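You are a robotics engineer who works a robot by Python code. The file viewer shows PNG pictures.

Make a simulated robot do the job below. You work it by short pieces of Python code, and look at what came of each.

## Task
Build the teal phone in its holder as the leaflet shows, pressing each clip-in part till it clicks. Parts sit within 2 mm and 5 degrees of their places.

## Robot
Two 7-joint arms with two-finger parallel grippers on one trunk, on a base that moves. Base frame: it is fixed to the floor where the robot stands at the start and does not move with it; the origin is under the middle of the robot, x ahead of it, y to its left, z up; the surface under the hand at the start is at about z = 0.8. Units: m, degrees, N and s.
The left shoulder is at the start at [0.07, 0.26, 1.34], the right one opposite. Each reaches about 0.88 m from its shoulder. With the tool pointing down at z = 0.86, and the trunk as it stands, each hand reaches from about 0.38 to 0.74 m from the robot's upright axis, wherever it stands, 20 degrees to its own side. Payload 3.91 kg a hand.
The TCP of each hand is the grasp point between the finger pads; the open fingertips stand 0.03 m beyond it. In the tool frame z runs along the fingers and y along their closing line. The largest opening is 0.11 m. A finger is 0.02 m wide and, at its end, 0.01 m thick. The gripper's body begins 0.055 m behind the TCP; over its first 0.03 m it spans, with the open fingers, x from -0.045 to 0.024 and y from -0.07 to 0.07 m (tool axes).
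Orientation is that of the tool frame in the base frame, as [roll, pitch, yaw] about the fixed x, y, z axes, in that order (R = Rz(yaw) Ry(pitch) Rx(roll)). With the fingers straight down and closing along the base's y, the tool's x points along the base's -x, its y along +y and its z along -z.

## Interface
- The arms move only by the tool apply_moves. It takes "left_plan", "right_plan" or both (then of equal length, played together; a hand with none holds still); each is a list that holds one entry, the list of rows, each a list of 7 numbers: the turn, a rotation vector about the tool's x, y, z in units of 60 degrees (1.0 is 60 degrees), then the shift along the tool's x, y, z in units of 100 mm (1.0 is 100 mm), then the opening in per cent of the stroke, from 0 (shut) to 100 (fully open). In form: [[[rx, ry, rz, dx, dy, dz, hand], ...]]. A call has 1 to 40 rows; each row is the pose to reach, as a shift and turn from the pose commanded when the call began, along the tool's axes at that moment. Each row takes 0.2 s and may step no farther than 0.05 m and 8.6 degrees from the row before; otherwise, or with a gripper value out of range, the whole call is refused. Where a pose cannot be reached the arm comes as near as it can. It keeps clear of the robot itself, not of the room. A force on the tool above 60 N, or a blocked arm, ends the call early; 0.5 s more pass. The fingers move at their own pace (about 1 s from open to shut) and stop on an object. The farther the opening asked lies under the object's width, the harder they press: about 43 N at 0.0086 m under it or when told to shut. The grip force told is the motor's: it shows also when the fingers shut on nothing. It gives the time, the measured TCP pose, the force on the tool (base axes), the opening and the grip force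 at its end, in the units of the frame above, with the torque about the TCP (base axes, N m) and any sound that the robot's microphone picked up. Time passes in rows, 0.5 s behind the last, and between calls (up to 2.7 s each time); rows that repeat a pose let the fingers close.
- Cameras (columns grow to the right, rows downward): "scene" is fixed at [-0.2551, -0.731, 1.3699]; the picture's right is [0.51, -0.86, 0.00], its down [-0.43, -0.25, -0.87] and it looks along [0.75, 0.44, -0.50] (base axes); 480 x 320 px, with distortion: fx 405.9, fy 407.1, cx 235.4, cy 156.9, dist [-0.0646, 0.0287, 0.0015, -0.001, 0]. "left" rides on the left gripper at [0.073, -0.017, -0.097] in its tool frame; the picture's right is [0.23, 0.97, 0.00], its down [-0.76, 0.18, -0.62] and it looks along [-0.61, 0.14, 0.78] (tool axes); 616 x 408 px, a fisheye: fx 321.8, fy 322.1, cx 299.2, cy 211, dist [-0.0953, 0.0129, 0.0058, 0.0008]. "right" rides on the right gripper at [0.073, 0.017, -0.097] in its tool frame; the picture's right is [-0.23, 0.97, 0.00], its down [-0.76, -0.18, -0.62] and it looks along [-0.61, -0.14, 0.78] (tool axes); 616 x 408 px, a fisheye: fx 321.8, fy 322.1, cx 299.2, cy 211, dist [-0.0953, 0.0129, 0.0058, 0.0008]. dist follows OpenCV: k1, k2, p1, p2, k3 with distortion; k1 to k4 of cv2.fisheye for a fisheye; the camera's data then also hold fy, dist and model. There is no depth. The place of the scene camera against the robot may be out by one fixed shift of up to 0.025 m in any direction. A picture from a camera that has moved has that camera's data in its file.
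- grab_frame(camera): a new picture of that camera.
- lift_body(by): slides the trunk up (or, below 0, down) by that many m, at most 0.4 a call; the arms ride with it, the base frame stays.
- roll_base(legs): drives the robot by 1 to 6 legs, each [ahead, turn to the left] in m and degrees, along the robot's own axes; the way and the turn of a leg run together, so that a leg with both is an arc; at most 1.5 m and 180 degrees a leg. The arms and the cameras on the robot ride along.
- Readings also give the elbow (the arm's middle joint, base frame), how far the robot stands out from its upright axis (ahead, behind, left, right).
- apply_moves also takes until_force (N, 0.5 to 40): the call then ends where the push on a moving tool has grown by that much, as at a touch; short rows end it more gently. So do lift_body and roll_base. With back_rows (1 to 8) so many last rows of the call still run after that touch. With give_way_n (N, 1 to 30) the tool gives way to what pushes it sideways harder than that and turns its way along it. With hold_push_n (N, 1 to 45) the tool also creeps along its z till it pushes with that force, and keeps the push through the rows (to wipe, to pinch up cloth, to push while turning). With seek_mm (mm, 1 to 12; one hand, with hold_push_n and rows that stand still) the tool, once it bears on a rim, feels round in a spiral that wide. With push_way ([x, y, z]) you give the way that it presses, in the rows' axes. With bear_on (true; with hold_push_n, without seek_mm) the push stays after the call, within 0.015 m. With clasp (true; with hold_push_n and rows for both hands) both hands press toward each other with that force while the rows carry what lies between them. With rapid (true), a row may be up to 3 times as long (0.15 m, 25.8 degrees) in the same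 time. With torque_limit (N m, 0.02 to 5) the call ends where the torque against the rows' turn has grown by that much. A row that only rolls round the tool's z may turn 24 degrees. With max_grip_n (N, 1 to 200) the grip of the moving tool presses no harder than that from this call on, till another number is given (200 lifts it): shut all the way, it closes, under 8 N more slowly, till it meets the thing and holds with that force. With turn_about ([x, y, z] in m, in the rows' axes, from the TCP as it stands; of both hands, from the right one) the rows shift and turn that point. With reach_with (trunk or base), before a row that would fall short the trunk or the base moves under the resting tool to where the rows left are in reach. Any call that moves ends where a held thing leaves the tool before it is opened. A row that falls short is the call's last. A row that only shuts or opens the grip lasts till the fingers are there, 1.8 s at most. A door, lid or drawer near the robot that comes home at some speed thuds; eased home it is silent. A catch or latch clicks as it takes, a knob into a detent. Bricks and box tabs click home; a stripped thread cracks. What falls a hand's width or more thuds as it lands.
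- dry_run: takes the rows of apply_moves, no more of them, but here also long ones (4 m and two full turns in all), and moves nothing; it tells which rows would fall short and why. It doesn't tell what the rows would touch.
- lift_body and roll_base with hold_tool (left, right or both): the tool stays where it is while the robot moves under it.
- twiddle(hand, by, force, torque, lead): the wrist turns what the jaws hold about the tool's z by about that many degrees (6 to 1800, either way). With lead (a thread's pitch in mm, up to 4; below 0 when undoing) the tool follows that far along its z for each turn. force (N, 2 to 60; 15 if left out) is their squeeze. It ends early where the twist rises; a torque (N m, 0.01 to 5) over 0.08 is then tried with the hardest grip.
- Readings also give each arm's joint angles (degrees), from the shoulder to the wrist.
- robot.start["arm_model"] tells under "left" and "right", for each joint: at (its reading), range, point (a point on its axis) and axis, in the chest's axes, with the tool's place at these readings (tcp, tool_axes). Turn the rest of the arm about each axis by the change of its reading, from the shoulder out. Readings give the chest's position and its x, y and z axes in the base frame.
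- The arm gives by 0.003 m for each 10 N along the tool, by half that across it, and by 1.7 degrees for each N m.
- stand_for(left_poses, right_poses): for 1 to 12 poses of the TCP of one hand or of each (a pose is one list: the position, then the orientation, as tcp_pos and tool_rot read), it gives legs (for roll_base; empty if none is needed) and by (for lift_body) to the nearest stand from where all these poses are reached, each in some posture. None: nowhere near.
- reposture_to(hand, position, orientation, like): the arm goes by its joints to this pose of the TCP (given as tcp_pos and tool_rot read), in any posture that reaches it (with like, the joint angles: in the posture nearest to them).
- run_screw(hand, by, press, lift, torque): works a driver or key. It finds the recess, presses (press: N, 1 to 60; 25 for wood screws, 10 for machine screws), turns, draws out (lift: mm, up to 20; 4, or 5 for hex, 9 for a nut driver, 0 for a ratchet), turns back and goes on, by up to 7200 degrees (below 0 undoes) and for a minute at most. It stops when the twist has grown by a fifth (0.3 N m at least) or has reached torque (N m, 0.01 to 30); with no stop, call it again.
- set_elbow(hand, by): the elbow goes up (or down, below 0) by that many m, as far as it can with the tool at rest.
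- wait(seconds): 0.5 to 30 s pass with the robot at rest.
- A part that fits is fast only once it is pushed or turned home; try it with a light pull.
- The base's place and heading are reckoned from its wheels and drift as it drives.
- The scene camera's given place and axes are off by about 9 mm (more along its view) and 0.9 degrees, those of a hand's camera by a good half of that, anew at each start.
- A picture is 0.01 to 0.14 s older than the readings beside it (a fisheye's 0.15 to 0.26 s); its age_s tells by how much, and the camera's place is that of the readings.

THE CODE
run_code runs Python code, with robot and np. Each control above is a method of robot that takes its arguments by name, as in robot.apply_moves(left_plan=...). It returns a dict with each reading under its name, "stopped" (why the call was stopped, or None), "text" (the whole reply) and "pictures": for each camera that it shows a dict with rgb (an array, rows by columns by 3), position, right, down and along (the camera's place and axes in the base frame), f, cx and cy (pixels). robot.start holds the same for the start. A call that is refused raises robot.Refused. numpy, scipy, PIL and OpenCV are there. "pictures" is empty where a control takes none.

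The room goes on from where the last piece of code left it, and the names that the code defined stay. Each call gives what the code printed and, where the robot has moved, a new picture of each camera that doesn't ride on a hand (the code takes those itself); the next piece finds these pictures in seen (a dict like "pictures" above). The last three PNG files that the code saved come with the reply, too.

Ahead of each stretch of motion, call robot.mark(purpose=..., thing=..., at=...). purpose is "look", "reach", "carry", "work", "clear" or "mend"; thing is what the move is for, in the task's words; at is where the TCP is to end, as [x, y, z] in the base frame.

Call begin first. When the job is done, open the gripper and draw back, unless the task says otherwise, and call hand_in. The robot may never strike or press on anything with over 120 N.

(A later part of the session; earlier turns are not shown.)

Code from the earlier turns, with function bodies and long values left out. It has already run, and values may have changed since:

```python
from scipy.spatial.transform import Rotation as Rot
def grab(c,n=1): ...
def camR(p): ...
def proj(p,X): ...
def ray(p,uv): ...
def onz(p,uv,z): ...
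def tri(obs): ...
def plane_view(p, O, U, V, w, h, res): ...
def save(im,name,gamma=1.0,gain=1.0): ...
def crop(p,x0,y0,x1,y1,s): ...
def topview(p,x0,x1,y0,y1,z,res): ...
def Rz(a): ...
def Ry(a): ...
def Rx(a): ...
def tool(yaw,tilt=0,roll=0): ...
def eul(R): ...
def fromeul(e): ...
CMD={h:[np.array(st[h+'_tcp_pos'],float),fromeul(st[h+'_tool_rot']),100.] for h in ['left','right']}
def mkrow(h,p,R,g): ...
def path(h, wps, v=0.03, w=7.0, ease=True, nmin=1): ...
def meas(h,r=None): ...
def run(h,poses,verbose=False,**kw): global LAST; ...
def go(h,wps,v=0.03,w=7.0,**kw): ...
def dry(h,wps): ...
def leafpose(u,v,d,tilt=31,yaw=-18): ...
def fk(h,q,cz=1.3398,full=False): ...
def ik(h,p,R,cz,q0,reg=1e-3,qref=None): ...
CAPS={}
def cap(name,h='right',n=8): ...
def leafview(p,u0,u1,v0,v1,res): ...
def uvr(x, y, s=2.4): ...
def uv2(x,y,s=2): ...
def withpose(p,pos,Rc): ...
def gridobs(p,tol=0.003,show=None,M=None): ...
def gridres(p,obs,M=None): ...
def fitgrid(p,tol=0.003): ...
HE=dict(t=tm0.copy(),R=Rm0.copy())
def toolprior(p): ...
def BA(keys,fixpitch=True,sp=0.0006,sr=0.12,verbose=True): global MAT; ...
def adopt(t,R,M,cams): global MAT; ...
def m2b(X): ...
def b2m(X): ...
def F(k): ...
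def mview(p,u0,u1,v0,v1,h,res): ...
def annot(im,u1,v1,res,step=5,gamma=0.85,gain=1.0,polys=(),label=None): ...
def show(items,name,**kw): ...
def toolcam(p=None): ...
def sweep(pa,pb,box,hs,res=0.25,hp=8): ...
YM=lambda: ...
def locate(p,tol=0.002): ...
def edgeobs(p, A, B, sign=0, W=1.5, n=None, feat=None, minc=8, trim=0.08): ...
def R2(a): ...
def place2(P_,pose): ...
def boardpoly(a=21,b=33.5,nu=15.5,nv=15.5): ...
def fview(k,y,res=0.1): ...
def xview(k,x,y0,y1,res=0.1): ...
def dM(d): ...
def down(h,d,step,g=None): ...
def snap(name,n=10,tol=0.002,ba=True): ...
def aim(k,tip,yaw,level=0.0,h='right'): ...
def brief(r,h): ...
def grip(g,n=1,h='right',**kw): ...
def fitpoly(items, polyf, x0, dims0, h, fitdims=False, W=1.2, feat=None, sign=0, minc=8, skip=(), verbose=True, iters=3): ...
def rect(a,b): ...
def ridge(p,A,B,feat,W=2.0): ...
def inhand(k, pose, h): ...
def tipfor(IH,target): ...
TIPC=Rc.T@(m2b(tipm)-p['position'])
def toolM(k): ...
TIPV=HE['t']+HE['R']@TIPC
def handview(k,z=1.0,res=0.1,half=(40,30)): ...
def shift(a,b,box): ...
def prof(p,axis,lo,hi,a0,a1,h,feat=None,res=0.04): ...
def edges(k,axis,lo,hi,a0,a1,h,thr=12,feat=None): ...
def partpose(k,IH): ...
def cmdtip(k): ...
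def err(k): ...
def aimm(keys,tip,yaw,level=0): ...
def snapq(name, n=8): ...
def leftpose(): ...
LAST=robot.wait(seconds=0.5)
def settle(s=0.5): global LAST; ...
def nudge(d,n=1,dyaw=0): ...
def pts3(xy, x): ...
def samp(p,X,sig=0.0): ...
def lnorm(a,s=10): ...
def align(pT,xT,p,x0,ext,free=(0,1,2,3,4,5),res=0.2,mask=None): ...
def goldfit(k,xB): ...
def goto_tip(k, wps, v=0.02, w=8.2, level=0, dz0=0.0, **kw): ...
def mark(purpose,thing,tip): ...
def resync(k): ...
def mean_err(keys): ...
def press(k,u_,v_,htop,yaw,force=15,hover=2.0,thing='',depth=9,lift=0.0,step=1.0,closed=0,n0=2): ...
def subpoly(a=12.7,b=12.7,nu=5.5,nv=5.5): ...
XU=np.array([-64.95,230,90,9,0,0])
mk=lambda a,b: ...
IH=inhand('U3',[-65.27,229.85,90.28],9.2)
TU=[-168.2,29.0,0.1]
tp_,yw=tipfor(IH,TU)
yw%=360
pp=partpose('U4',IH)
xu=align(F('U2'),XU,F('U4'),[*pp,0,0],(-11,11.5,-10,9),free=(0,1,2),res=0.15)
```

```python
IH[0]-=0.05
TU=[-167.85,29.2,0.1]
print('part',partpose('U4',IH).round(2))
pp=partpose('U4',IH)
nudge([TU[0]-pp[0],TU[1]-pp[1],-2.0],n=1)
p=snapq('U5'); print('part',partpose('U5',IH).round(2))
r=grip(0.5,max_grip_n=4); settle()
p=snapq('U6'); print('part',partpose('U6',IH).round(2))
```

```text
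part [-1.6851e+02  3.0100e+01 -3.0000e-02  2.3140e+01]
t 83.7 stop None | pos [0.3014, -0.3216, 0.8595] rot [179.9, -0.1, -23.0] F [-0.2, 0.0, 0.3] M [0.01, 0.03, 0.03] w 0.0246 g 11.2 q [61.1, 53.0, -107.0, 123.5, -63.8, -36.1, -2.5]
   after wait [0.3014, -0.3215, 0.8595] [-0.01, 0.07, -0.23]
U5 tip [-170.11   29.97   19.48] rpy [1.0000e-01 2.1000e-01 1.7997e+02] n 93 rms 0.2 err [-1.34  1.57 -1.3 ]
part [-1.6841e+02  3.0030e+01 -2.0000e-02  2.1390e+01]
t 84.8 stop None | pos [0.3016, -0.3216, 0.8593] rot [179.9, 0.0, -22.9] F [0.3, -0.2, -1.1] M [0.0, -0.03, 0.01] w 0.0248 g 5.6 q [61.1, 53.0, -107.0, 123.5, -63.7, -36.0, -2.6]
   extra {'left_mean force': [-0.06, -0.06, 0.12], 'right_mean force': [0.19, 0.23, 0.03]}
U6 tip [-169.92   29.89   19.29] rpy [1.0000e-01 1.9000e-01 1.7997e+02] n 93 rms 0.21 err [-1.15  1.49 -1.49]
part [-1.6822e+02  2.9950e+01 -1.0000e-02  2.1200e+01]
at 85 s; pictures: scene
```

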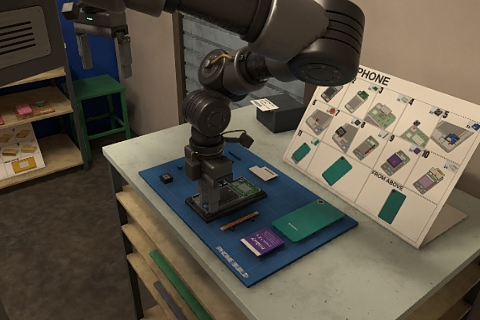

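```python
nudge([0.3,-0.7,-0.2],n=1)
p=snapq('U7'); print('part',partpose('U7',IH).round(2))
```

```text
t 85.7 stop None | pos [0.301, -0.3237, 0.857] rot [179.9, 0.0, -23.0] F [-0.1, -0.7, 0.4] M [0.02, 0.02, -0.05] w 0.0249 g 5.7 q [61.0, 53.1, -107.0, 123.5, -63.6, -36.1, -2.7]
   after wait [0.3009, -0.3237, 0.857] [-0.11, -0.13, 0.31]
U7 tip [-170.38   28.87   19.06] rpy [1.0000e-01 1.7000e-01 1.7998e+02] n 91 rms 0.2 err [-1.92  1.16 -1.52]
part [-1.6869e+02  2.8920e+01 -1.0000e-02  2.0970e+01]
at 86 s; pictures: scene
```

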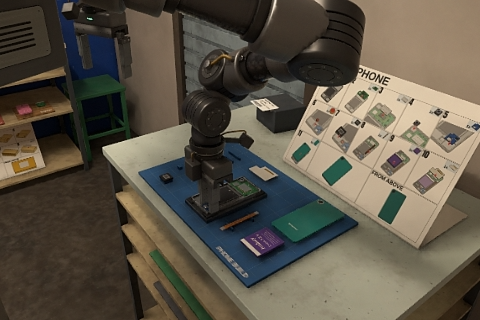

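```python
for seq in (['B9','B11','B13','B14','B19','B20'],['S1','S2','S3','S4','S5'],['C1','C2','C3','C4','C5','C6','C7'],['U1','U2','U3','U4','U5','U6','U7']):
    for k in seq:
        p=CAPS[k]; t,e=toolM(k); n1=b2m(p['tcp']+p['Rt']@TIPV)-t; n2=b2m(p['position']+camR(p)@TIPC+ (F(k)['position']*0))-t
        Pk,Rk=fk('right',p['q']); n3=b2m(Pk+Rk@TIPV)-t
        print(f'{k:4s} err',err(k).round(2),' tcp-true',n1.round(2),' cam-true',n2.round(2),' fk-true',n3.round(2),e.round(2))
    print()
# covariance of a single fit
p=CAPS['U7']; obs=p['obs']; tp,tR=p['tp'],p['tR']
def f(x):
    R=Rot.from_rotvec(x[3:]).as_matrix()@tR; return gridres(withpose(p,tp+x[:3]+R@HE['t'],R@HE['R']),obs)/0.2
J=np.stack([(f(np.eye(6)[i]*1e-5)-f(np.zeros(6)))/1e-5 for i in range(6)],1); sd=np.sqrt(np.diag(np.linalg.inv(J.T@J))); print(sd[:3]*1e3,np.degrees(sd[3:]))
```

```text
B9   err [-0.17 -2.41 -0.49]  tcp-true [0.54 0.46 1.55]  cam-true [ 1.94  1.97 -0.97]  fk-true [-1.01  1.01 -0.78] [ -0.18   0.   -89.71]
B11  err [ 0.62 -2.3  -0.12]  tcp-true [-0.85  1.34  0.25]  cam-true [ 1.51  2.14 -1.12]  fk-true [-0.56  1.46 -0.71] [-1.900e-01 -2.000e-02 -8.969e+01]
B13  err [-0.47 -2.58 -0.37]  tcp-true [1.16 0.53 1.02]  cam-true [ 2.62 -0.14 -0.01]  fk-true [-0.49  1.01 -0.74] [-2.00e-01 -1.00e-02 -8.97e+01]
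B14  err [ 0.37 -2.31 -0.5 ]  tcp-true [0.01 0.46 0.29]  cam-true [ 1.95  0.74 -0.72]  fk-true [-0.57  1.51 -0.9 ] [-1.900e-01 -1.000e-02 -8.972e+01]
B19  err [ 1.04 -2.05 -0.31]  tcp-true [-0.1   0.46  0.36]  cam-true [ 1.75  0.7  -0.65]  fk-true [-0.76  1.46 -0.83] [-2.000e-01 -2.000e-02 -8.969e+01]
B20  err [ 0.46 -2.23 -0.96]  tcp-true [0.08 0.97 0.11]  cam-true [ 2.15  1.53 -0.9 ]  fk-true [-0.84  1.16 -0.84] [ 7.000e-02  3.900e-01 -8.971e+01]

S1   err [-0.21 -0.05  0.06]  tcp-true [-0.86  0.48 -0.87]  cam-true [ 3.51  1.69 -1.38]  fk-true [-0.17  0.56 -0.9 ] [ 1.100e-01  2.000e-02 -9.005e+01]
S2   err [-1.1  -0.16 -0.24]  tcp-true [1.14 0.96 0.86]  cam-true [ 1.87  1.82 -0.56]  fk-true [-0.85  1.34 -0.73] [ 8.000e-02  3.000e-02 -9.005e+01]
S3   err [-1.    0.08 -0.55]  tcp-true [1.18 0.89 0.87]  cam-true [ 1.97  1.72 -0.64]  fk-true [-0.52  0.37 -1.33] [ 4.000e-02  4.000e-02 -9.005e+01]
S4   err [-0.62  0.01  0.01]  tcp-true [1.27 1.56 0.61]  cam-true [ 2.9   1.15 -0.27]  fk-true [-0.03  1.35 -1.04] [  0.11   0.11 -90.03]
S5   err [-0.37  0.14 -0.2 ]  tcp-true [1.2  1.42 0.62]  cam-true [ 2.74  0.99 -0.37]  fk-true [ 0.09  1.48 -0.96] [ 7.000e-02  1.000e-01 -9.001e+01]

C1   err [-0.13  0.54 -1.31]  tcp-true [-0.96  1.43  0.87]  cam-true [ 3.13  1.92 -1.28]  fk-true [-0.66  0.85 -2.4 ] [-7.00e-02 -1.50e-01 -8.97e+01]
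C2   err [-0.19 -0.17 -1.91]  tcp-true [ 0.75  1.61 -0.04]  cam-true [ 3.35  1.04 -1.09]  fk-true [-0.87  1.22 -2.89] [-9.00e-02 -1.30e-01 -9.02e+01]
C3   err [ 0.25 -0.14 -2.02]  tcp-true [ 0.72  1.59 -0.13]  cam-true [ 3.38  1.08 -1.2 ]  fk-true [-0.54  1.51 -2.61] [ -0.16  -0.11 -90.18]
C4   err [ 0.22 -1.36 -1.29]  tcp-true [-0.8   1.68  0.3 ]  cam-true [ 1.91  1.82 -0.14]  fk-true [-0.72  1.8  -1.72] [-6.000e-02  1.000e-02 -9.012e+01]
C5   err [ 0.23 -0.72 -1.32]  tcp-true [-0.11  1.56  0.64]  cam-true [ 1.96  0.81 -1.25]  fk-true [-0.17  0.81 -1.76] [-5.00e-02  3.00e-02 -9.01e+01]
C6   err [ 0.9  -0.67 -1.53]  tcp-true [ 0.44  2.36 -0.36]  cam-true [ 2.98  1.48 -0.08]  fk-true [ 0.13  1.51 -1.43] [ -0.13   0.1  -90.07]
C7   err [ 0.34 -0.86 -1.96]  tcp-true [-0.02  1.02  0.5 ]  cam-true [ 2.15  1.24 -0.26]  fk-true [-0.93  1.19 -1.9 ] [ -0.15   0.16 -89.76]

U1   err [-0.17 -0.26 -0.96]  tcp-true [-0.73  0.83  0.3 ]  cam-true [2.52 1.56 0.78]  fk-true [-1.13  1.83 -1.72] [ 7.000e-02 -0.000e+00 -9.022e+01]
U2   err [-0.8  -0.41 -1.28]  tcp-true [-0.65  1.64  0.58]  cam-true [ 2.94  1.65 -1.38]  fk-true [-0.12  0.75 -1.62] [ 8.000e-02 -2.000e-02 -8.971e+01]
U3   err [-0.42 -0.36 -1.78]  tcp-true [0.78 1.08 0.18]  cam-true [ 2.91  1.61 -1.39]  fk-true [-1.07  0.7  -1.94] [ 4.000e-02 -3.000e-02 -8.974e+01]
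U4   err [-0.78  0.74 -1.55]  tcp-true [0.73 1.51 1.14]  cam-true [ 1.43 -2.18 -0.64]  fk-true [ 1.04  0.25 -1.48] [9.0000e-02 2.0000e-01 1.7995e+02]
U5   err [-1.34  1.57 -1.3 ]  tcp-true [-0.07  1.17  1.98]  cam-true [ 1.54 -2.79 -0.17]  fk-true [-0.05  0.55 -1.76] [1.0000e-01 2.1000e-01 1.7997e+02]
U6   err [-1.15  1.49 -1.49]  tcp-true [-0.04  1.24  1.98]  cam-true [ 1.58 -2.81 -0.15]  fk-true [ 0.    0.31 -1.52] [1.0000e-01 1.9000e-01 1.7997e+02]
U7   err [-1.92  1.16 -1.52]  tcp-true [ 0.6   0.06 -0.1 ]  cam-true [ 1.67 -2.98 -1.34]  fk-true [ 0.26  0.65 -1.64] [1.0000e-01 1.7000e-01 1.7998e+02]

[0.04716862 0.03137124 0.06250051] [0.01929977 0.03547099 0.01037703]
at 86 s; pictures: none, as the robot has not moved
```

```python
def gn(d,g,**kw):
    p,R,_=CMD['right']; r=run('right',[(p+dM(d),R,g)],**kw); settle(); return r
gn([0.6,0.2,0],0.0)
p=snapq('U8'); print('part',partpose('U8',IH).round(2))
```

```text
t 86.7 stop None | pos [0.3014, -0.3245, 0.8584] rot [179.9, 0.0, -23.0] F [0.0, -0.2, 0.4] M [0.0, 0.02, 0.0] w 0.0249 g 5.3 q [61.0, 53.3, -106.9, 123.3, -63.4, -35.9, -3.1]
U8 tip [-169.29   28.12   18.92] rpy [1.0000e-01 1.8000e-01 1.7997e+02] n 94 rms 0.2 err [-1.42  0.22 -1.66]
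part [-1.6759e+02  2.8170e+01 -2.0000e-02  2.0830e+01]
at 87 s; pictures: scene
```

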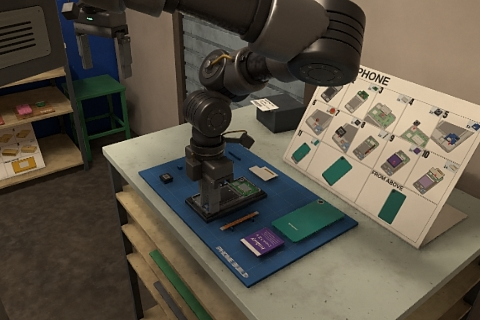

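```python
gn([-0.3,0.6,0.2],0.5)
p=snapq('U9'); print('part',partpose('U9',IH).round(2))
```

```text
t 87.6 stop None | pos [0.3011, -0.3234, 0.8569] rot [179.9, 0.0, -22.9] F [0.1, 0.4, -0.6] M [0.01, 0.01, 0.03] w 0.0249 g 5.4 q [60.9, 53.2, -106.9, 123.4, -63.5, -36.1, -2.9]
U9 tip [-170.06   28.61   18.7 ] rpy [1.1000e-01 1.6000e-01 1.7999e+02] n 92 rms 0.21 err [-1.89  0.11 -2.08]
part [-168.36   28.67    0.     20.61]
at 88 s; pictures: scene
```

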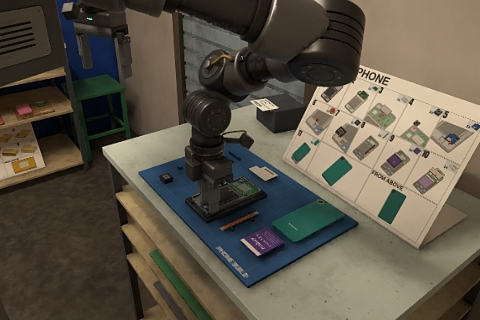

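```python
def servo(prefix,n0,T,IH,htip,tol=(0.25,0.28),tries=4,gain=0.8,hmax=0.8):
    k=f'{prefix}{n0}'
    for i in range(tries+1):
        pp=partpose(k,IH); t=toolM(k)[0]; d=np.r_[np.array(T[:2])-pp[:2],htip-t[2]]
        if abs(d[0])<tol[0] and abs(d[1])<tol[1] and -d[2]<hmax: print('OK',k); return k
        if i==tries: return k
        p,R,g=CMD['right']; rows=[mkrow('right',p+dM(d*gain),R,0.5-g if g<1 else g)]
        import io,contextlib
        with contextlib.redirect_stdout(io.StringIO()):
            run('right',[(p+dM(d*gain),R,0.5-g if g<1 else g)]); settle(); k=f'{prefix}{n0+i+1}'; snapq(k)
        print(k,'step',(d*gain).round(2),'part',partpose(k,IH).round(2),'tip h',toolM(k)[0][2].round(2),'err',err(k).round(2),'F',LAST['right_mean force'])
k=servo('U',9,TU,IH,19.1,tries=3)
```

```text
U10 step [0.41 0.43 0.32] part [-167.49   29.44    0.     21.49] tip h 19.57 err [-1.43  0.45 -1.53] F [-0.09, -0.17, -0.31]
U11 step [-0.29 -0.19 -0.38] part [-1.6756e+02  2.9380e+01  1.0000e-02  2.1430e+01] tip h 19.52 err [-1.21  0.59 -1.2 ] F [-0.03, -0.32, -0.38]
U12 step [-0.24 -0.15 -0.33] part [-1.6745e+02  2.9240e+01 -1.0000e-02  2.0170e+01] tip h 18.26 err [-0.87  0.59 -2.13] F [-0.11, -0.08, -0.08]
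at 91 s; pictures: scene
```

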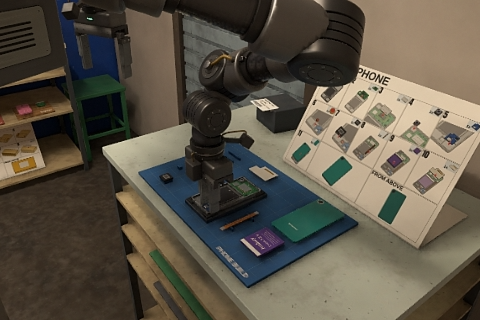

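```python
k='U12'; pp=partpose(k,IH)
show([(F(k),(-188,-148,10,50),pp[3],0.045)],'a.png',gamma=0.6,polys=[(place2(subpoly(12.8,12.65),pp),(255,0,0))])
edges(k,0,-160,-150,27,35,pp[3]-1,thr=3,feat=[-1,0,1]); edges(k,0,-160,-148,27,35,17.5,thr=3); edges(k,0,-186,-176,19,26,pp[3],thr=4,feat=[-1,0,1]); edges(k,0,-157,-149,58,78,17.5);edges(k,0,-186,-176,64,76,18.2)
edges('S1',1,210,246,-59,-54,9,thr=4,feat=[0,0,1]);edges('S1',1,210,246,-71,-66,9,thr=4,feat=[0,0,1]); edges('S1',0,-82,-48,226,234,9,thr=4,feat=[0,0,1])
```

```text
U12 u @27..35 h19.173555989396643 cam(-97,140): [(-157.91, 5), (-154.76, -29)]
U12 u @27..35 h17.5 cam(-97,140): [(-158.87, -3), (-155.73, -12), (-154.64, 14), (-152.66, -11), (-150.76, 3), (-149.16, 6)]
U12 u @19..26 h20.173555989396643 cam(-97,140): [(-184.51, -27), (-180.11, 25)]
U12 u @58..78 h17.5 cam(-97,140): [(-154.79, -94), (-152.93, -96), (-150.74, 129)]
U12 u @64..76 h18.2 cam(-97,140): [(-183.25, 15), (-181.32, -32), (-179.1, -27), (-177.62, 153)]
S1 v @-59..-54 h9 cam(238,134): [(214.79, -8), (217.31, 59), (221.3, -4), (222.11, 15), (222.81, -10), (223.5, 6), (230.76, 4), (231.46, -9), (233.55, -95), (234.25, 13), (234.77, -4), (237.47, 8), (238.49, 68), (239.53, -83)]
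S1 v @-71..-66 h9 cam(238,134): [(213.48, -4), (216.25, -16), (217.84, 176), (218.75, -9), (219.73, 7), (220.59, -6), (221.1, 8), (221.97, -20), (222.98, 22), (223.71, -179), (224.78, 58), (225.86, 8), (227.38, -11), (228.85, -6), (229.72, 81), (230.41, -68), (231.19, 13), (242.67, -106)]
S1 u @226..234 h9 cam(-49,134): [(-78.9, -5), (-77.51, 76), (-76.25, -4), (-74.68, -9), (-73.42, -12), (-72.12, 18), (-71.24, -10), (-70.22, 14), (-68.54, -10), (-66.75, -16), (-65.53, 17), (-64.69, -28), (-63.81, 48), (-63.18, -46), (-62.35, 12), (-60.27, -7), (-58.88, -12), (-58.31, 4), (-54.06, -6), (-53.45, 16), (-52.24, -125), (-50.22, 28), (-48.62, 28)]
at 91 s; pictures: a.png
```

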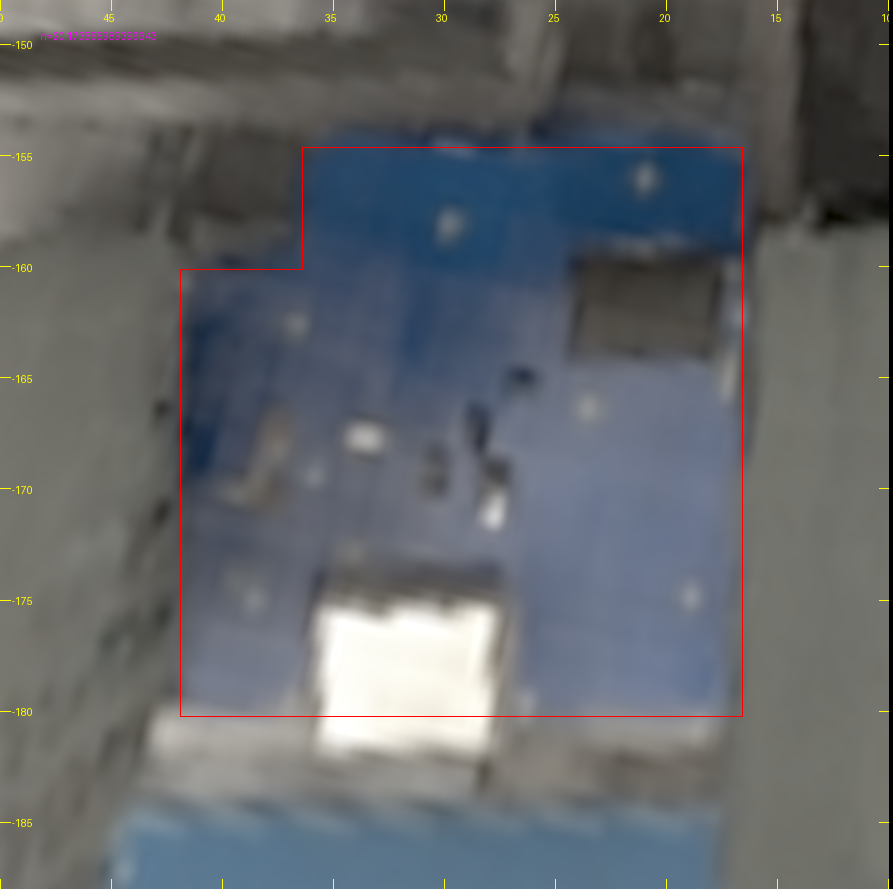

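```python
k=servo('U',12,[-167.9,29.2],IH,18.9,tol=(0.3,0.3),tries=3,gain=0.7)
```

```text
U13 step [-0.32 -0.03  0.45] part [-1.6783e+02  2.8250e+01 -1.0000e-02  2.1010e+01] tip h 19.1 err [-0.93 -0.37 -1.74] F [-0.24, -0.1, -0.07]
U14 step [-0.05  0.66 -0.14] part [-1.6782e+02  2.9670e+01  1.0000e-02  2.0810e+01] tip h 18.89 err [-0.88  0.39 -1.8 ] F [0.1, 0.07, -0.07]
U15 step [-0.05 -0.33  0.  ] part [-167.8    29.56   -0.     20.82] tip h 18.91 err [-0.8   0.61 -1.79] F [0.28, -0.01, 0.42]
at 93 s; pictures: scene
```

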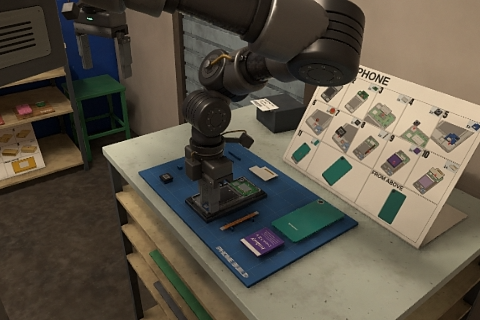

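```python
r=grip(29.5/1.1,max_grip_n=12); settle()
p=snapq('U16')
show([(F('U16'),(-188,-148,10,50),14,0.045)],'a.png',gamma=0.6,polys=[(place2(subpoly(12.7,12.65),TU),(255,0,0))])
x=align(F('U15'),np.r_[partpose('U15',IH),0,0],F('U16'),[*TU,14.5,0,0],(-5,11.5,-10,9),res=0.15)
```

```text
t 94.4 stop None | pos [0.301, -0.3233, 0.8573] rot [179.9, 0.0, -22.9] F [-0.8, 0.1, 0.3] M [-0.01, 0.0, -0.02] w 0.0306 g 0.0 q [60.9, 53.0, -106.9, 123.3, -63.6, -36.0, -2.8]
   extra {'left_mean force': [-0.13, 0.06, -0.31], 'right_mean force': [0.15, -0.2, 0.08]}
U16 tip [-169.98   29.92   18.5 ] rpy [8.0000e-02 1.6000e-01 1.7998e+02] n 91 rms 0.2 err [-1.28  1.03 -2.2 ]
align [-169.93   29.98   -0.95   10.12] slopes [-0.04   0.084] rms 0.09 / 0.11
at 95 s; pictures: scene, a.png
```

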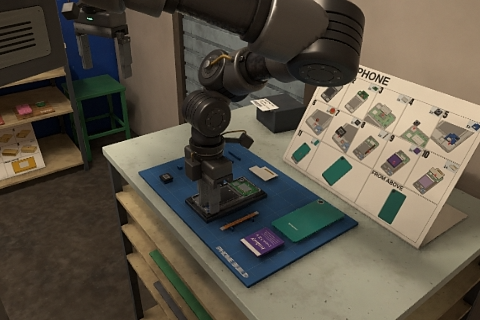

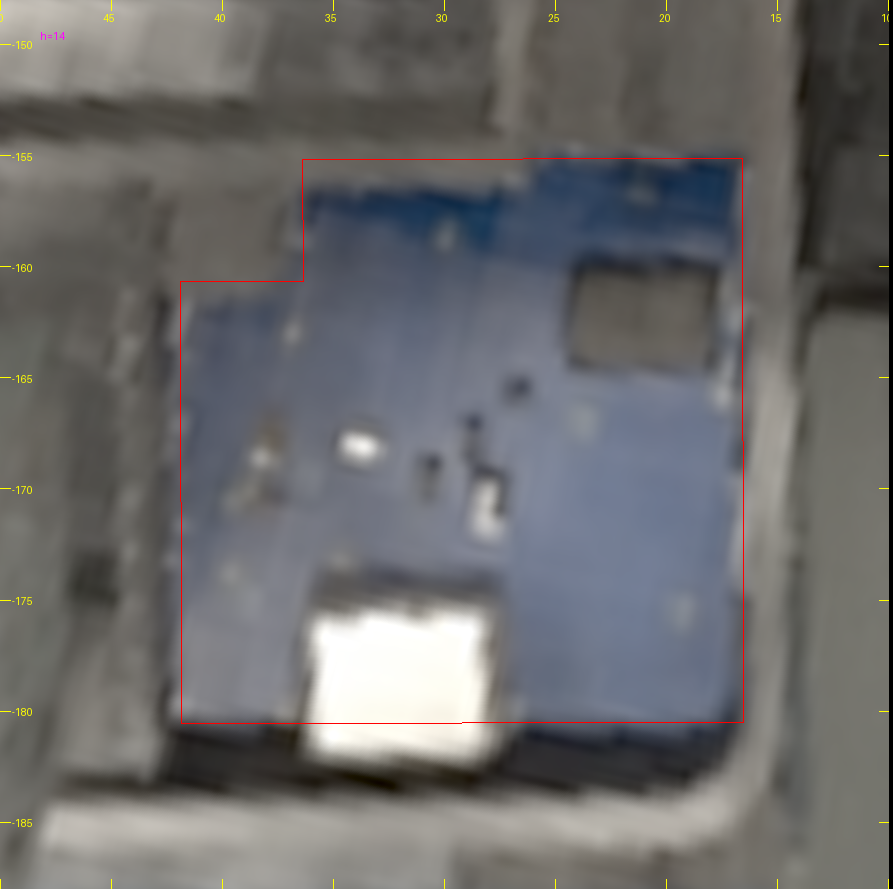

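```python
r=press('U16',-168.0,29.2,16.8,180,force=12,hover=3.0,thing='blue charging board',lift=2.5,n0=3)
settle(); brief(LAST,'right'); p=snapq('U17')
```

```text
t 98.1 stop stopped in row 13 (right hand): the force on the tool changed by as much as was asked; the commanded pose now lies on the row's line, as far along as the tool got | pos [0.3039, -0.3246, 0.8552] rot [-179.9, 0.2, -22.8] F [0.4, 0.2, 1.7] M [-0.01, -0.02, -0.01] w 0.0 g 4.2 q [60.7, 53.3, -106.5, 122.6, -63.2, -35.6, -3.9]
t 98.6 stop None | pos [0.3039, -0.3246, 0.8552] rot [-179.9, 0.2, -22.8] F [-0.1, -0.3, 0.9] M [0.01, 0.04, 0.04] w 0.0 g 3.3 q [60.7, 53.3, -106.5, 122.6, -63.1, -35.6, -3.9]
   extra {'left_mean force': [-0.07, -0.01, -0.14], 'right_mean force': [-0.4, -0.33, 1.73]}
U17 tip [-167.47   29.14   16.95] rpy [3.0000e-02 5.0000e-02 1.7999e+02] n 94 rms 0.21 err [-0.82 -0.18 -0.21]
at 99 s; pictures: scene
```

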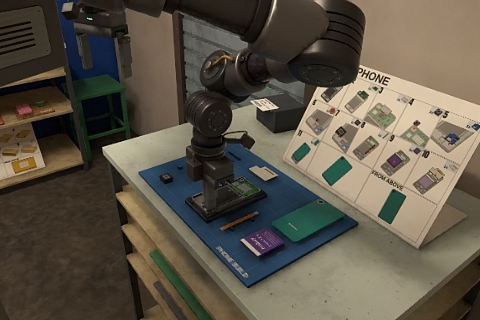

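```python
mark('reach','round motor',[-130,170,9.5])
r=goto_tip('U17',[(-167.5,29.1,26,180,0),(-162,50,34,180,8),(-134,155,31,180,19),(-130,170,17.5,180,19)],v=0.03)
settle(); p=snapq('M1')
show([(F(k),(-142,-118,158,182),11,0.05) for k in ('M1','S1','C1')],'a.png',gamma=0.8)
print(sweep(F('M1'),F('S1'),(-136,-124,164,176),np.arange(8,14,.05),res=0.15))
show([(F(k),(-210,-160,175,225),11.5,0.07) for k in ('M1','S1')],'b.png',gamma=0.7)
```

```text
t 100.6 stop None | pos [0.3927, -0.2092, 0.8546] rot [-179.7, 0.1, -22.9] F [-0.9, -0.5, 0.5] M [0.06, -0.01, 0.0] w 0.0191 g 0.1 q [65.1, 31.8, -102.4, 107.8, -71.0, -27.8, 6.5]
M1 tip [-129.61  170.38   16.88] rpy [-3.0000e-01  7.0000e-02  1.7997e+02] n 82 rms 0.19 err [-0.43  0.2  -0.84]
(11.25, 0.464)
at 101 s; pictures: scene, a.png, b.png
```

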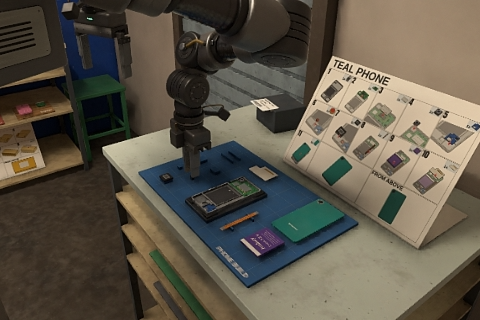

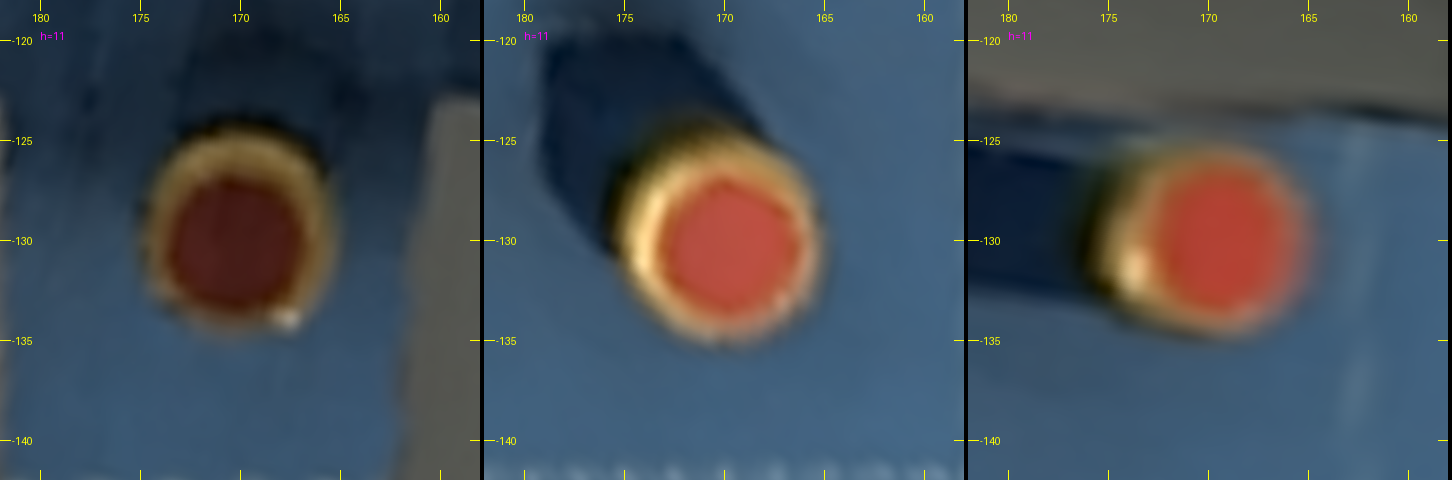

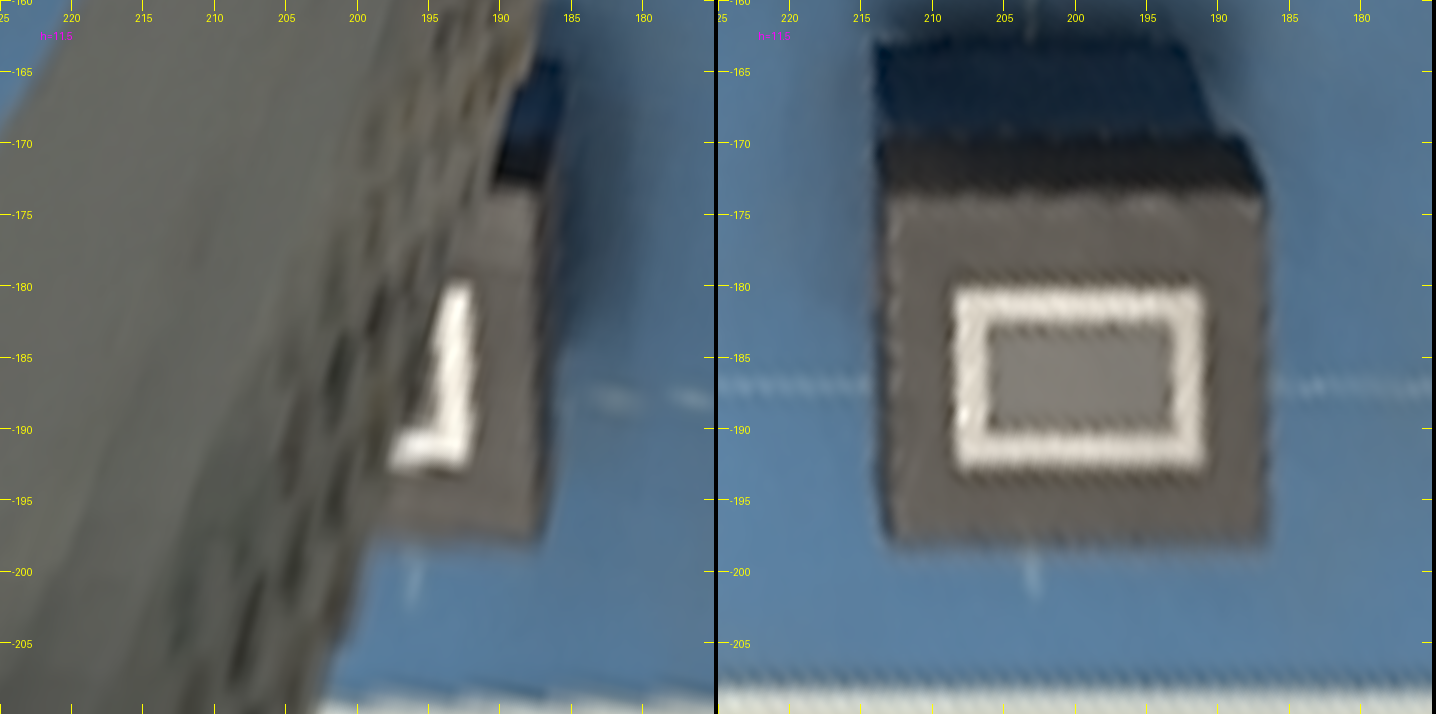

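```python
r=goto_tip('M1',[(-130,170,9.6,180,None)],v=0.004); settle()
p=snapq('M2')
```

```text
t 102.3 stop None | pos [0.3907, -0.2091, 0.8469] rot [-179.7, 0.1, -22.9] F [0.2, 0.5, 0.7] M [0.01, -0.01, 0.0] w 0.0191 g 0.0 q [64.2, 31.7, -102.6, 106.9, -70.1, -28.4, 5.4]
M2 tip [-131.01  169.44    9.  ] rpy [-2.8000e-01  6.0000e-02  1.7996e+02] n 78 rms 0.19 err [-1.44 -0.36 -1.44]
at 103 s; pictures: scene
```

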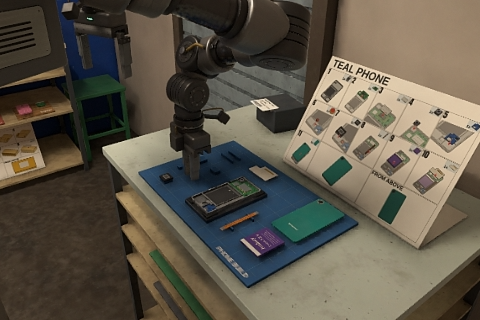

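```python
r=grip(0,max_grip_n=9); settle()
p=snapq('M3')
def redcentre(k,c,h,R=4.6):
    res=0.05; im=mview(F(k),c[0]-R,c[0]+R,c[1]-R,c[1]+R,h,res); f=(im[...,0]-im[...,1])/(im.sum(-1)+1); m=f>0.6*np.percentile(f,85)+0.4*np.percentile(f,20)
    from scipy.ndimage import label as lab_
    L,n=lab_(m); m=L==L[m.shape[0]//2,m.shape[1]//2]; y,x=np.nonzero(m); out=np.array([c[0]+R-y.mean()*res,c[1]+R-x.mean()*res]); print(k,'red',out.round(2),'dia',round(2*np.sqrt(m.sum()/np.pi)*res,2)); return out
for k in ('S1','C1','M1','M2','M3'): cm=redcentre(k,(-130,170),11.4)
show([(F(k),(-142,-118,158,182),11.4,0.04) for k in ('M2','M3')],'a.png',gamma=0.6)
for k in ('V2','V1','B14','U4'):
    edges(k,1,38,60,-171,-164,17); edges(k,0,-177,-158,46,52,16.5)
```

```text
t 104.0 stop None | pos [0.3911, -0.2094, 0.8473] rot [-179.9, -0.2, -22.9] F [0.2, -0.4, 0.1] M [0.0, -0.02, -0.01] w 0.0093 g 5.6 q [64.3, 31.5, -102.7, 107.0, -70.5, -28.8, 5.9]
   extra {'left_mean force': [-0.03, 0.16, 0.03], 'right_mean force': [0.03, -0.03, -0.26]}
M3 tip [-130.41  169.24    9.51] rpy [-7.0000e-02  4.5000e-01  1.7993e+02] n 84 rms 0.21 err [-0.84 -0.57 -0.92]
S1 red [-130.11  170.  ] dia 6.72
C1 red [-129.98  169.9 ] dia 6.61
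M1 red [-129.99  170.17] dia 6.72
M2 red [-129.92  170.07] dia 6.68
M3 red [-130.13  169.32] dia 6.78
V2 v @-171..-164 h17 cam(7,168): [(38.62, -25), (40.89, -180), (41.85, 126), (43.14, 102), (50.6, -15), (53.07, -186), (54.24, 115), (55.49, 132)]
V2 u @46..52 h16.5 cam(-113,168): [(-173.39, -119), (-171.94, 186), (-169.5, 26), (-162.14, -110)]
V1 v @-171..-164 h17 cam(-109,224): [(39.47, -101), (42.02, 79), (51.69, -96), (54.28, 72)]
V1 u @46..52 h16.5 cam(-109,224): [(-173.5, -74), (-171.99, 79), (-169.2, 14), (-162.62, -12)]
B14 v @-171..-164 h17 cam(125,140): [(42.48, 26), (44.07, -80), (45.97, 39), (54.86, 34), (56.31, -83), (58.0, 85)]
B14 u @46..52 h16.5 cam(-44,140): [(-173.5, -79), (-170.0, 58), (-162.28, 15)]
U4 v @-171..-164 h17 cam(14,143): [(44.08, 31), (56.13, 73), (57.0, 32), (57.9, 53)]
U4 u @46..52 h16.5 cam(-98,143): [(-163.16, 33), (-162.0, -20)]
at 105 s; pictures: scene, a.png
```

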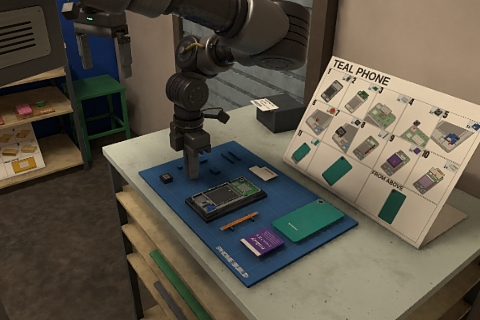

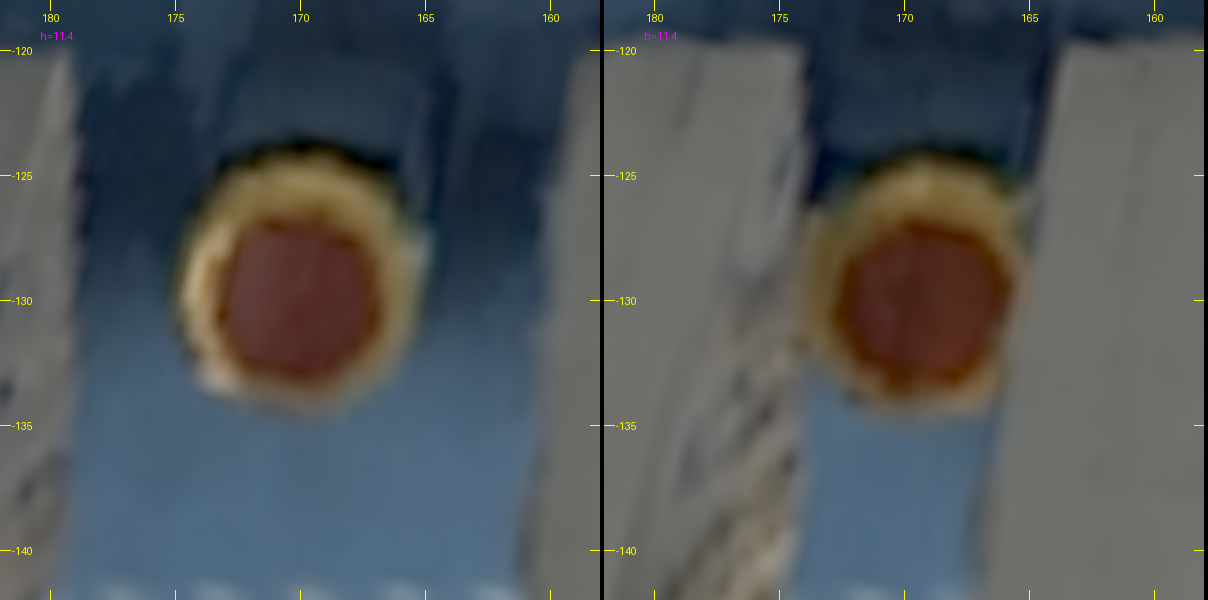

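```python
IH=inhand('M3',[-130.0,169.27,toolM('M3')[1][2]],11.6); print(IH)
TM=[-167.95,49.35,180]
tp_,yw=tipfor(IH,TM); yw%=360; print(tp_,yw)
mark('carry','round motor',[*tp_,18.0])
r=goto_tip('M3',[(-130.4,169.2,19,180,0),(-134,155,30,180,0),(-163,62,31,180,0),(*tp_,25,180,0),(*tp_,18.9,180,0)],v=0.025); settle()
p=snapq('M4'); pp=partpose('M4',IH); print('part',pp.round(2)); redcentre('M4',pp[:2],pp[3])
show([(F('M4'),(-185,-150,30,70),17,0.045)],'a.png',gamma=0.7)
edges('M4',1,79,88,-150,-110,18.4); edges('M4',0,-157,-149,66,78,17.5);edges('M4',0,-186,-176,20,26,18.2)
```

```text
[-0.41494502 -0.03419685  0.          2.08686835]
[-168.36494502   49.31580315] 180.0
t 106.4 stop None | pos [0.3106, -0.3046, 0.8588] rot [-179.9, -0.2, -22.9] F [-0.2, -0.5, 0.2] M [-0.02, 0.03, 0.0] w 0.0093 g 5.5 q [63.4, 49.3, -109.5, 122.7, -63.5, -35.8, 0.8]
M4 tip [-167.94   49.03   20.24] rpy [1.0000e-02 4.4000e-01 1.7996e+02] n 99 rms 0.26 err [-0.42 -0.85  0.42]
part [-167.53   49.07  179.96   22.33]
M4 red [-167.48   49.02] dia 6.7
M4 v @-150..-110 h18.4 cam(33,142): [(79.16, 69), (80.11, -18), (82.3, -96), (84.47, 94), (86.43, -36)]
M4 u @66..78 h17.5 cam(-96,142): [(-154.8, -161), (-152.99, -61), (-150.83, 97)]
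M4 u @20..26 h18.2 cam(-96,142): [(-183.36, 59), (-181.31, -107), (-178.26, 25)]
at 107 s; pictures: scene, a.png
```

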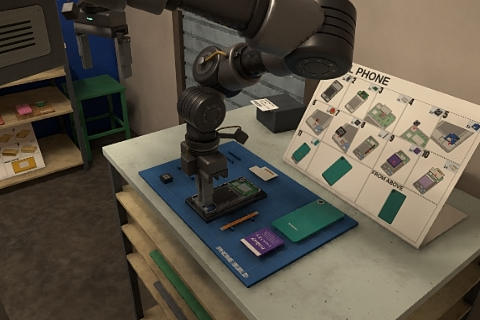

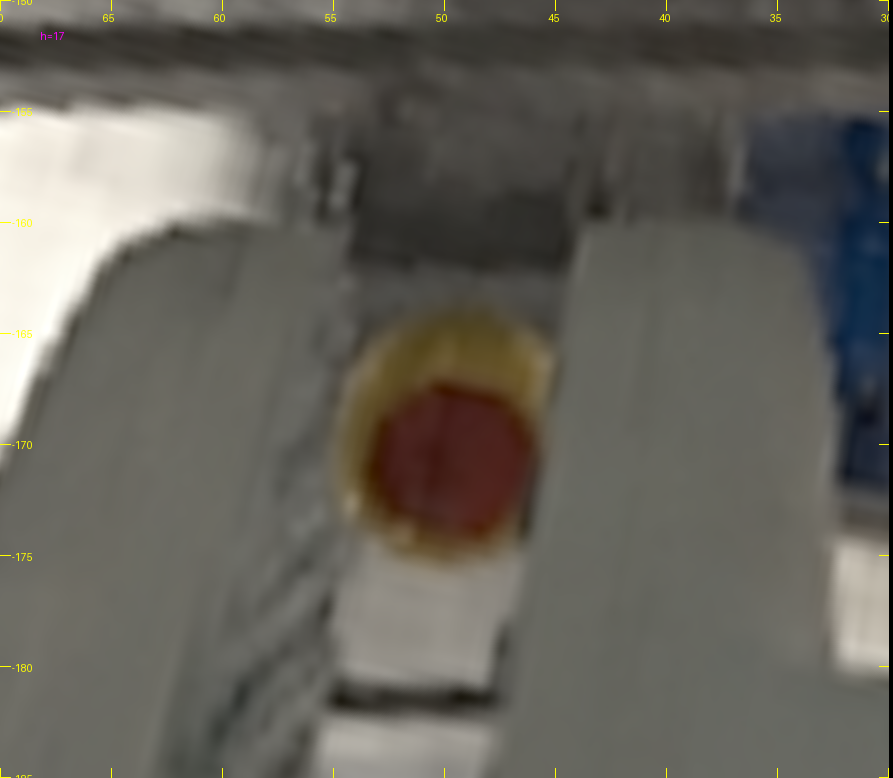

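```python
TM=[-168.05,49.5,180]
gn([-0.4,0.45,-2.2],0.5)
p=snapq('M5'); pp=partpose('M5',IH); print('part',pp.round(2),LAST['right_mean force']); redcentre('M5',pp[:2],pp[3])
k=servo('M',5,TM,IH,17.9,tol=(0.5,0.5),tries=2,gain=0.8,hmax=1.0)
```

```text
t 107.4 stop None | pos [0.3096, -0.3047, 0.8567] rot [-180.0, -0.2, -22.9] F [-0.1, 0.6, 0.0] M [0.0, 0.02, 0.01] w 0.0093 g 5.7 q [63.1, 49.2, -109.5, 122.4, -63.3, -36.0, 0.6]
M5 tip [-168.51   49.5    17.98] rpy [-2.0000e-02  4.1000e-01  1.7995e+02] n 93 rms 0.24 err [-0.59 -0.83  0.35]
part [-168.1    49.53  179.95   20.06] [-0.2, 0.06, 0.22]
M5 red [-168.07   49.55] dia 6.73
OK M5
at 108 s; pictures: scene
```

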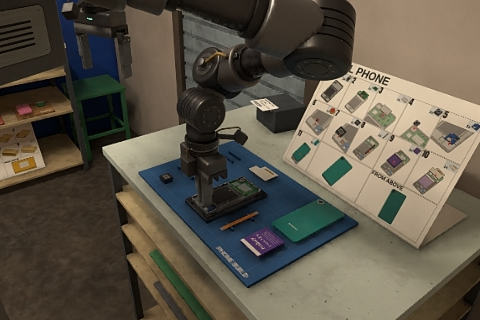

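```python
r=grip(14/1.1,max_grip_n=12); settle()
p=snapq('M6')
for h in (16.4,17.5): redcentre('M6',(-168,49.5),h)
show([(F('M6'),(-185,-150,30,70),16.4,0.045)],'a.png',gamma=0.7)
```

```text
t 108.5 stop None | pos [0.3098, -0.3048, 0.8566] rot [-179.9, -0.2, -22.9] F [0.9, 0.0, 0.3] M [0.04, -0.01, 0.01] w 0.0141 g 0.0 q [63.1, 49.2, -109.5, 122.4, -63.2, -35.9, 0.5]
   extra {'left_mean force': [-0.12, 0.04, 0.2], 'right_mean force': [-0.04, -0.02, -0.08]}
M6 tip [-168.38   49.37   17.8 ] rpy [-4.0000e-02  4.0000e-01  1.7995e+02] n 96 rms 0.24 err [-0.46 -0.96  0.18]
M6 red [-167.6    49.19] dia 6.51
M6 red [-166.96   49.04] dia 6.46
at 109 s; pictures: scene, a.png
```

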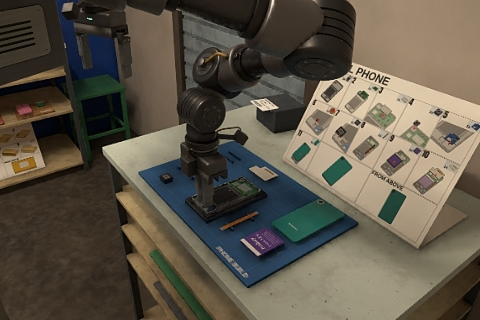

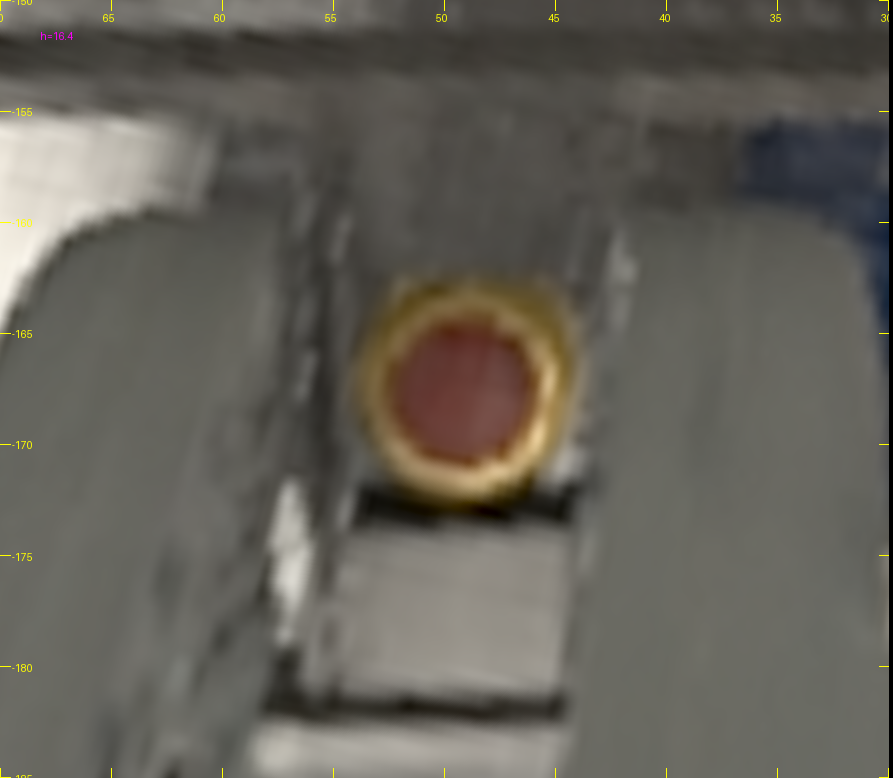

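```python
r=press('M6',-168.0,49.4,16.6,180,force=12,hover=2.5,thing='round motor',lift=2.0,n0=2)
settle(); brief(LAST,'right'); p=snapq('M7')
```

```text
t 111.5 stop stopped in row 10 (right hand): the force on the tool changed by as much as was asked; the commanded pose now lies on the row's line, as far along as the tool got | pos [0.3099, -0.304, 0.8546] rot [-179.9, -0.2, -22.9] F [1.0, -1.4, 0.5] M [-0.05, -0.04, 0.0] w 0.001 g 0.1 q [62.8, 49.2, -109.3, 122.2, -63.2, -36.0, 0.3]
t 112.0 stop None | pos [0.3095, -0.3035, 0.8546] rot [-180.0, -0.2, -22.9] F [-1.1, -0.2, 0.6] M [0.0, 0.01, 0.02] w 0.0 g 0.0 q [62.8, 49.1, -109.3, 122.3, -63.3, -36.1, 0.6]
   extra {'left_mean force': [0.02, 0.27, -0.03], 'right_mean force': [0.31, -0.4, 0.87]}
M7 tip [-168.84   49.64   16.8 ] rpy [-6.0000e-02  4.2000e-01  1.7994e+02] n 94 rms 0.22 err [ 0.28 -0.99  0.23]
at 112 s; pictures: scene
```

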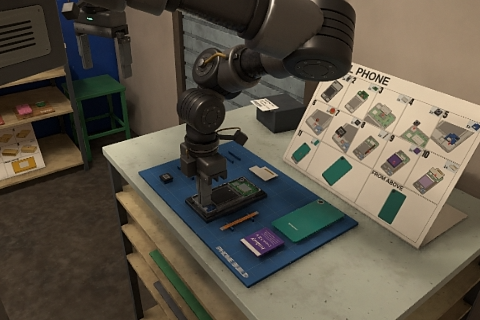

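```python
mark('reach','speaker',[-185,200,10])
W=[]
for u_,v_,h_,y_,o_ in [(-168.8,49.6,26,180,0),(-170,70,35,180,10),(-183,182,33,180,35),(-185,200,18.5,180,35)]:
    P_,R_=aim('M7',[u_,v_,h_],y_); W.append((P_,R_,o_/1.1))
poses=path('right',W,0.022,8.2); n=len(poses)
pl,Rl,gl=CMD['left']; s=np.clip(np.arange(1,n+1)/(n-4),0,1); s=s*s*(3-2*s)
lposes=[(pl+np.array([0.0,0.10,0.0])*t,Rl,100) for t in s]
lrows=[mkrow('left',*q) for q in lposes]
print(n,robot.dry_run(left_plan=[lrows],right_plan=[[mkrow('right',*q) for q in poses]])['text'])
r=run('right',poses,left_plan=[lrows]); CMD['left']=list(lposes[-1]); brief(r,'left')
settle(); p=snapq('K1')
show([(F(k),(-205,-165,180,220),12.2,0.055) for k in ('K1','S1')],'a.png',gamma=0.6)
save(np.rot90(crop(CAPS['B1'],0,270,90,370,10),2),'b.png',0.8)
```

```text
10 every row is in reach
t 114.3 stop None | pos [0.3554, -0.1599, 0.8559] rot [179.9, 0.0, -22.9] F [0.3, 0.2, 0.1] M [0.0, -0.02, 0.01] w 0.0348 g 0.1 q [67.5, 22.7, -110.3, 112.2, -70.4, -30.0, 21.0]
t 114.3 stop None | pos [0.3111, 0.0464, 1.1054] rot [-180.0, 0.0, 180.0] F [0.1, 0.3, 0.7] M [0.02, 0.0, -0.01] w 0.11 g 0.0 q [115.3, -2.0, -110.7, 135.5, -57.4, 3.6, -136.1]
K1 tip [-183.85  200.93   17.89] rpy [2.0000e-02 1.1000e-01 1.7993e+02] n 44 rms 0.2 err [ 1.43 -0.06 -0.38]
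at 115 s; pictures: scene, a.png, b.png
```

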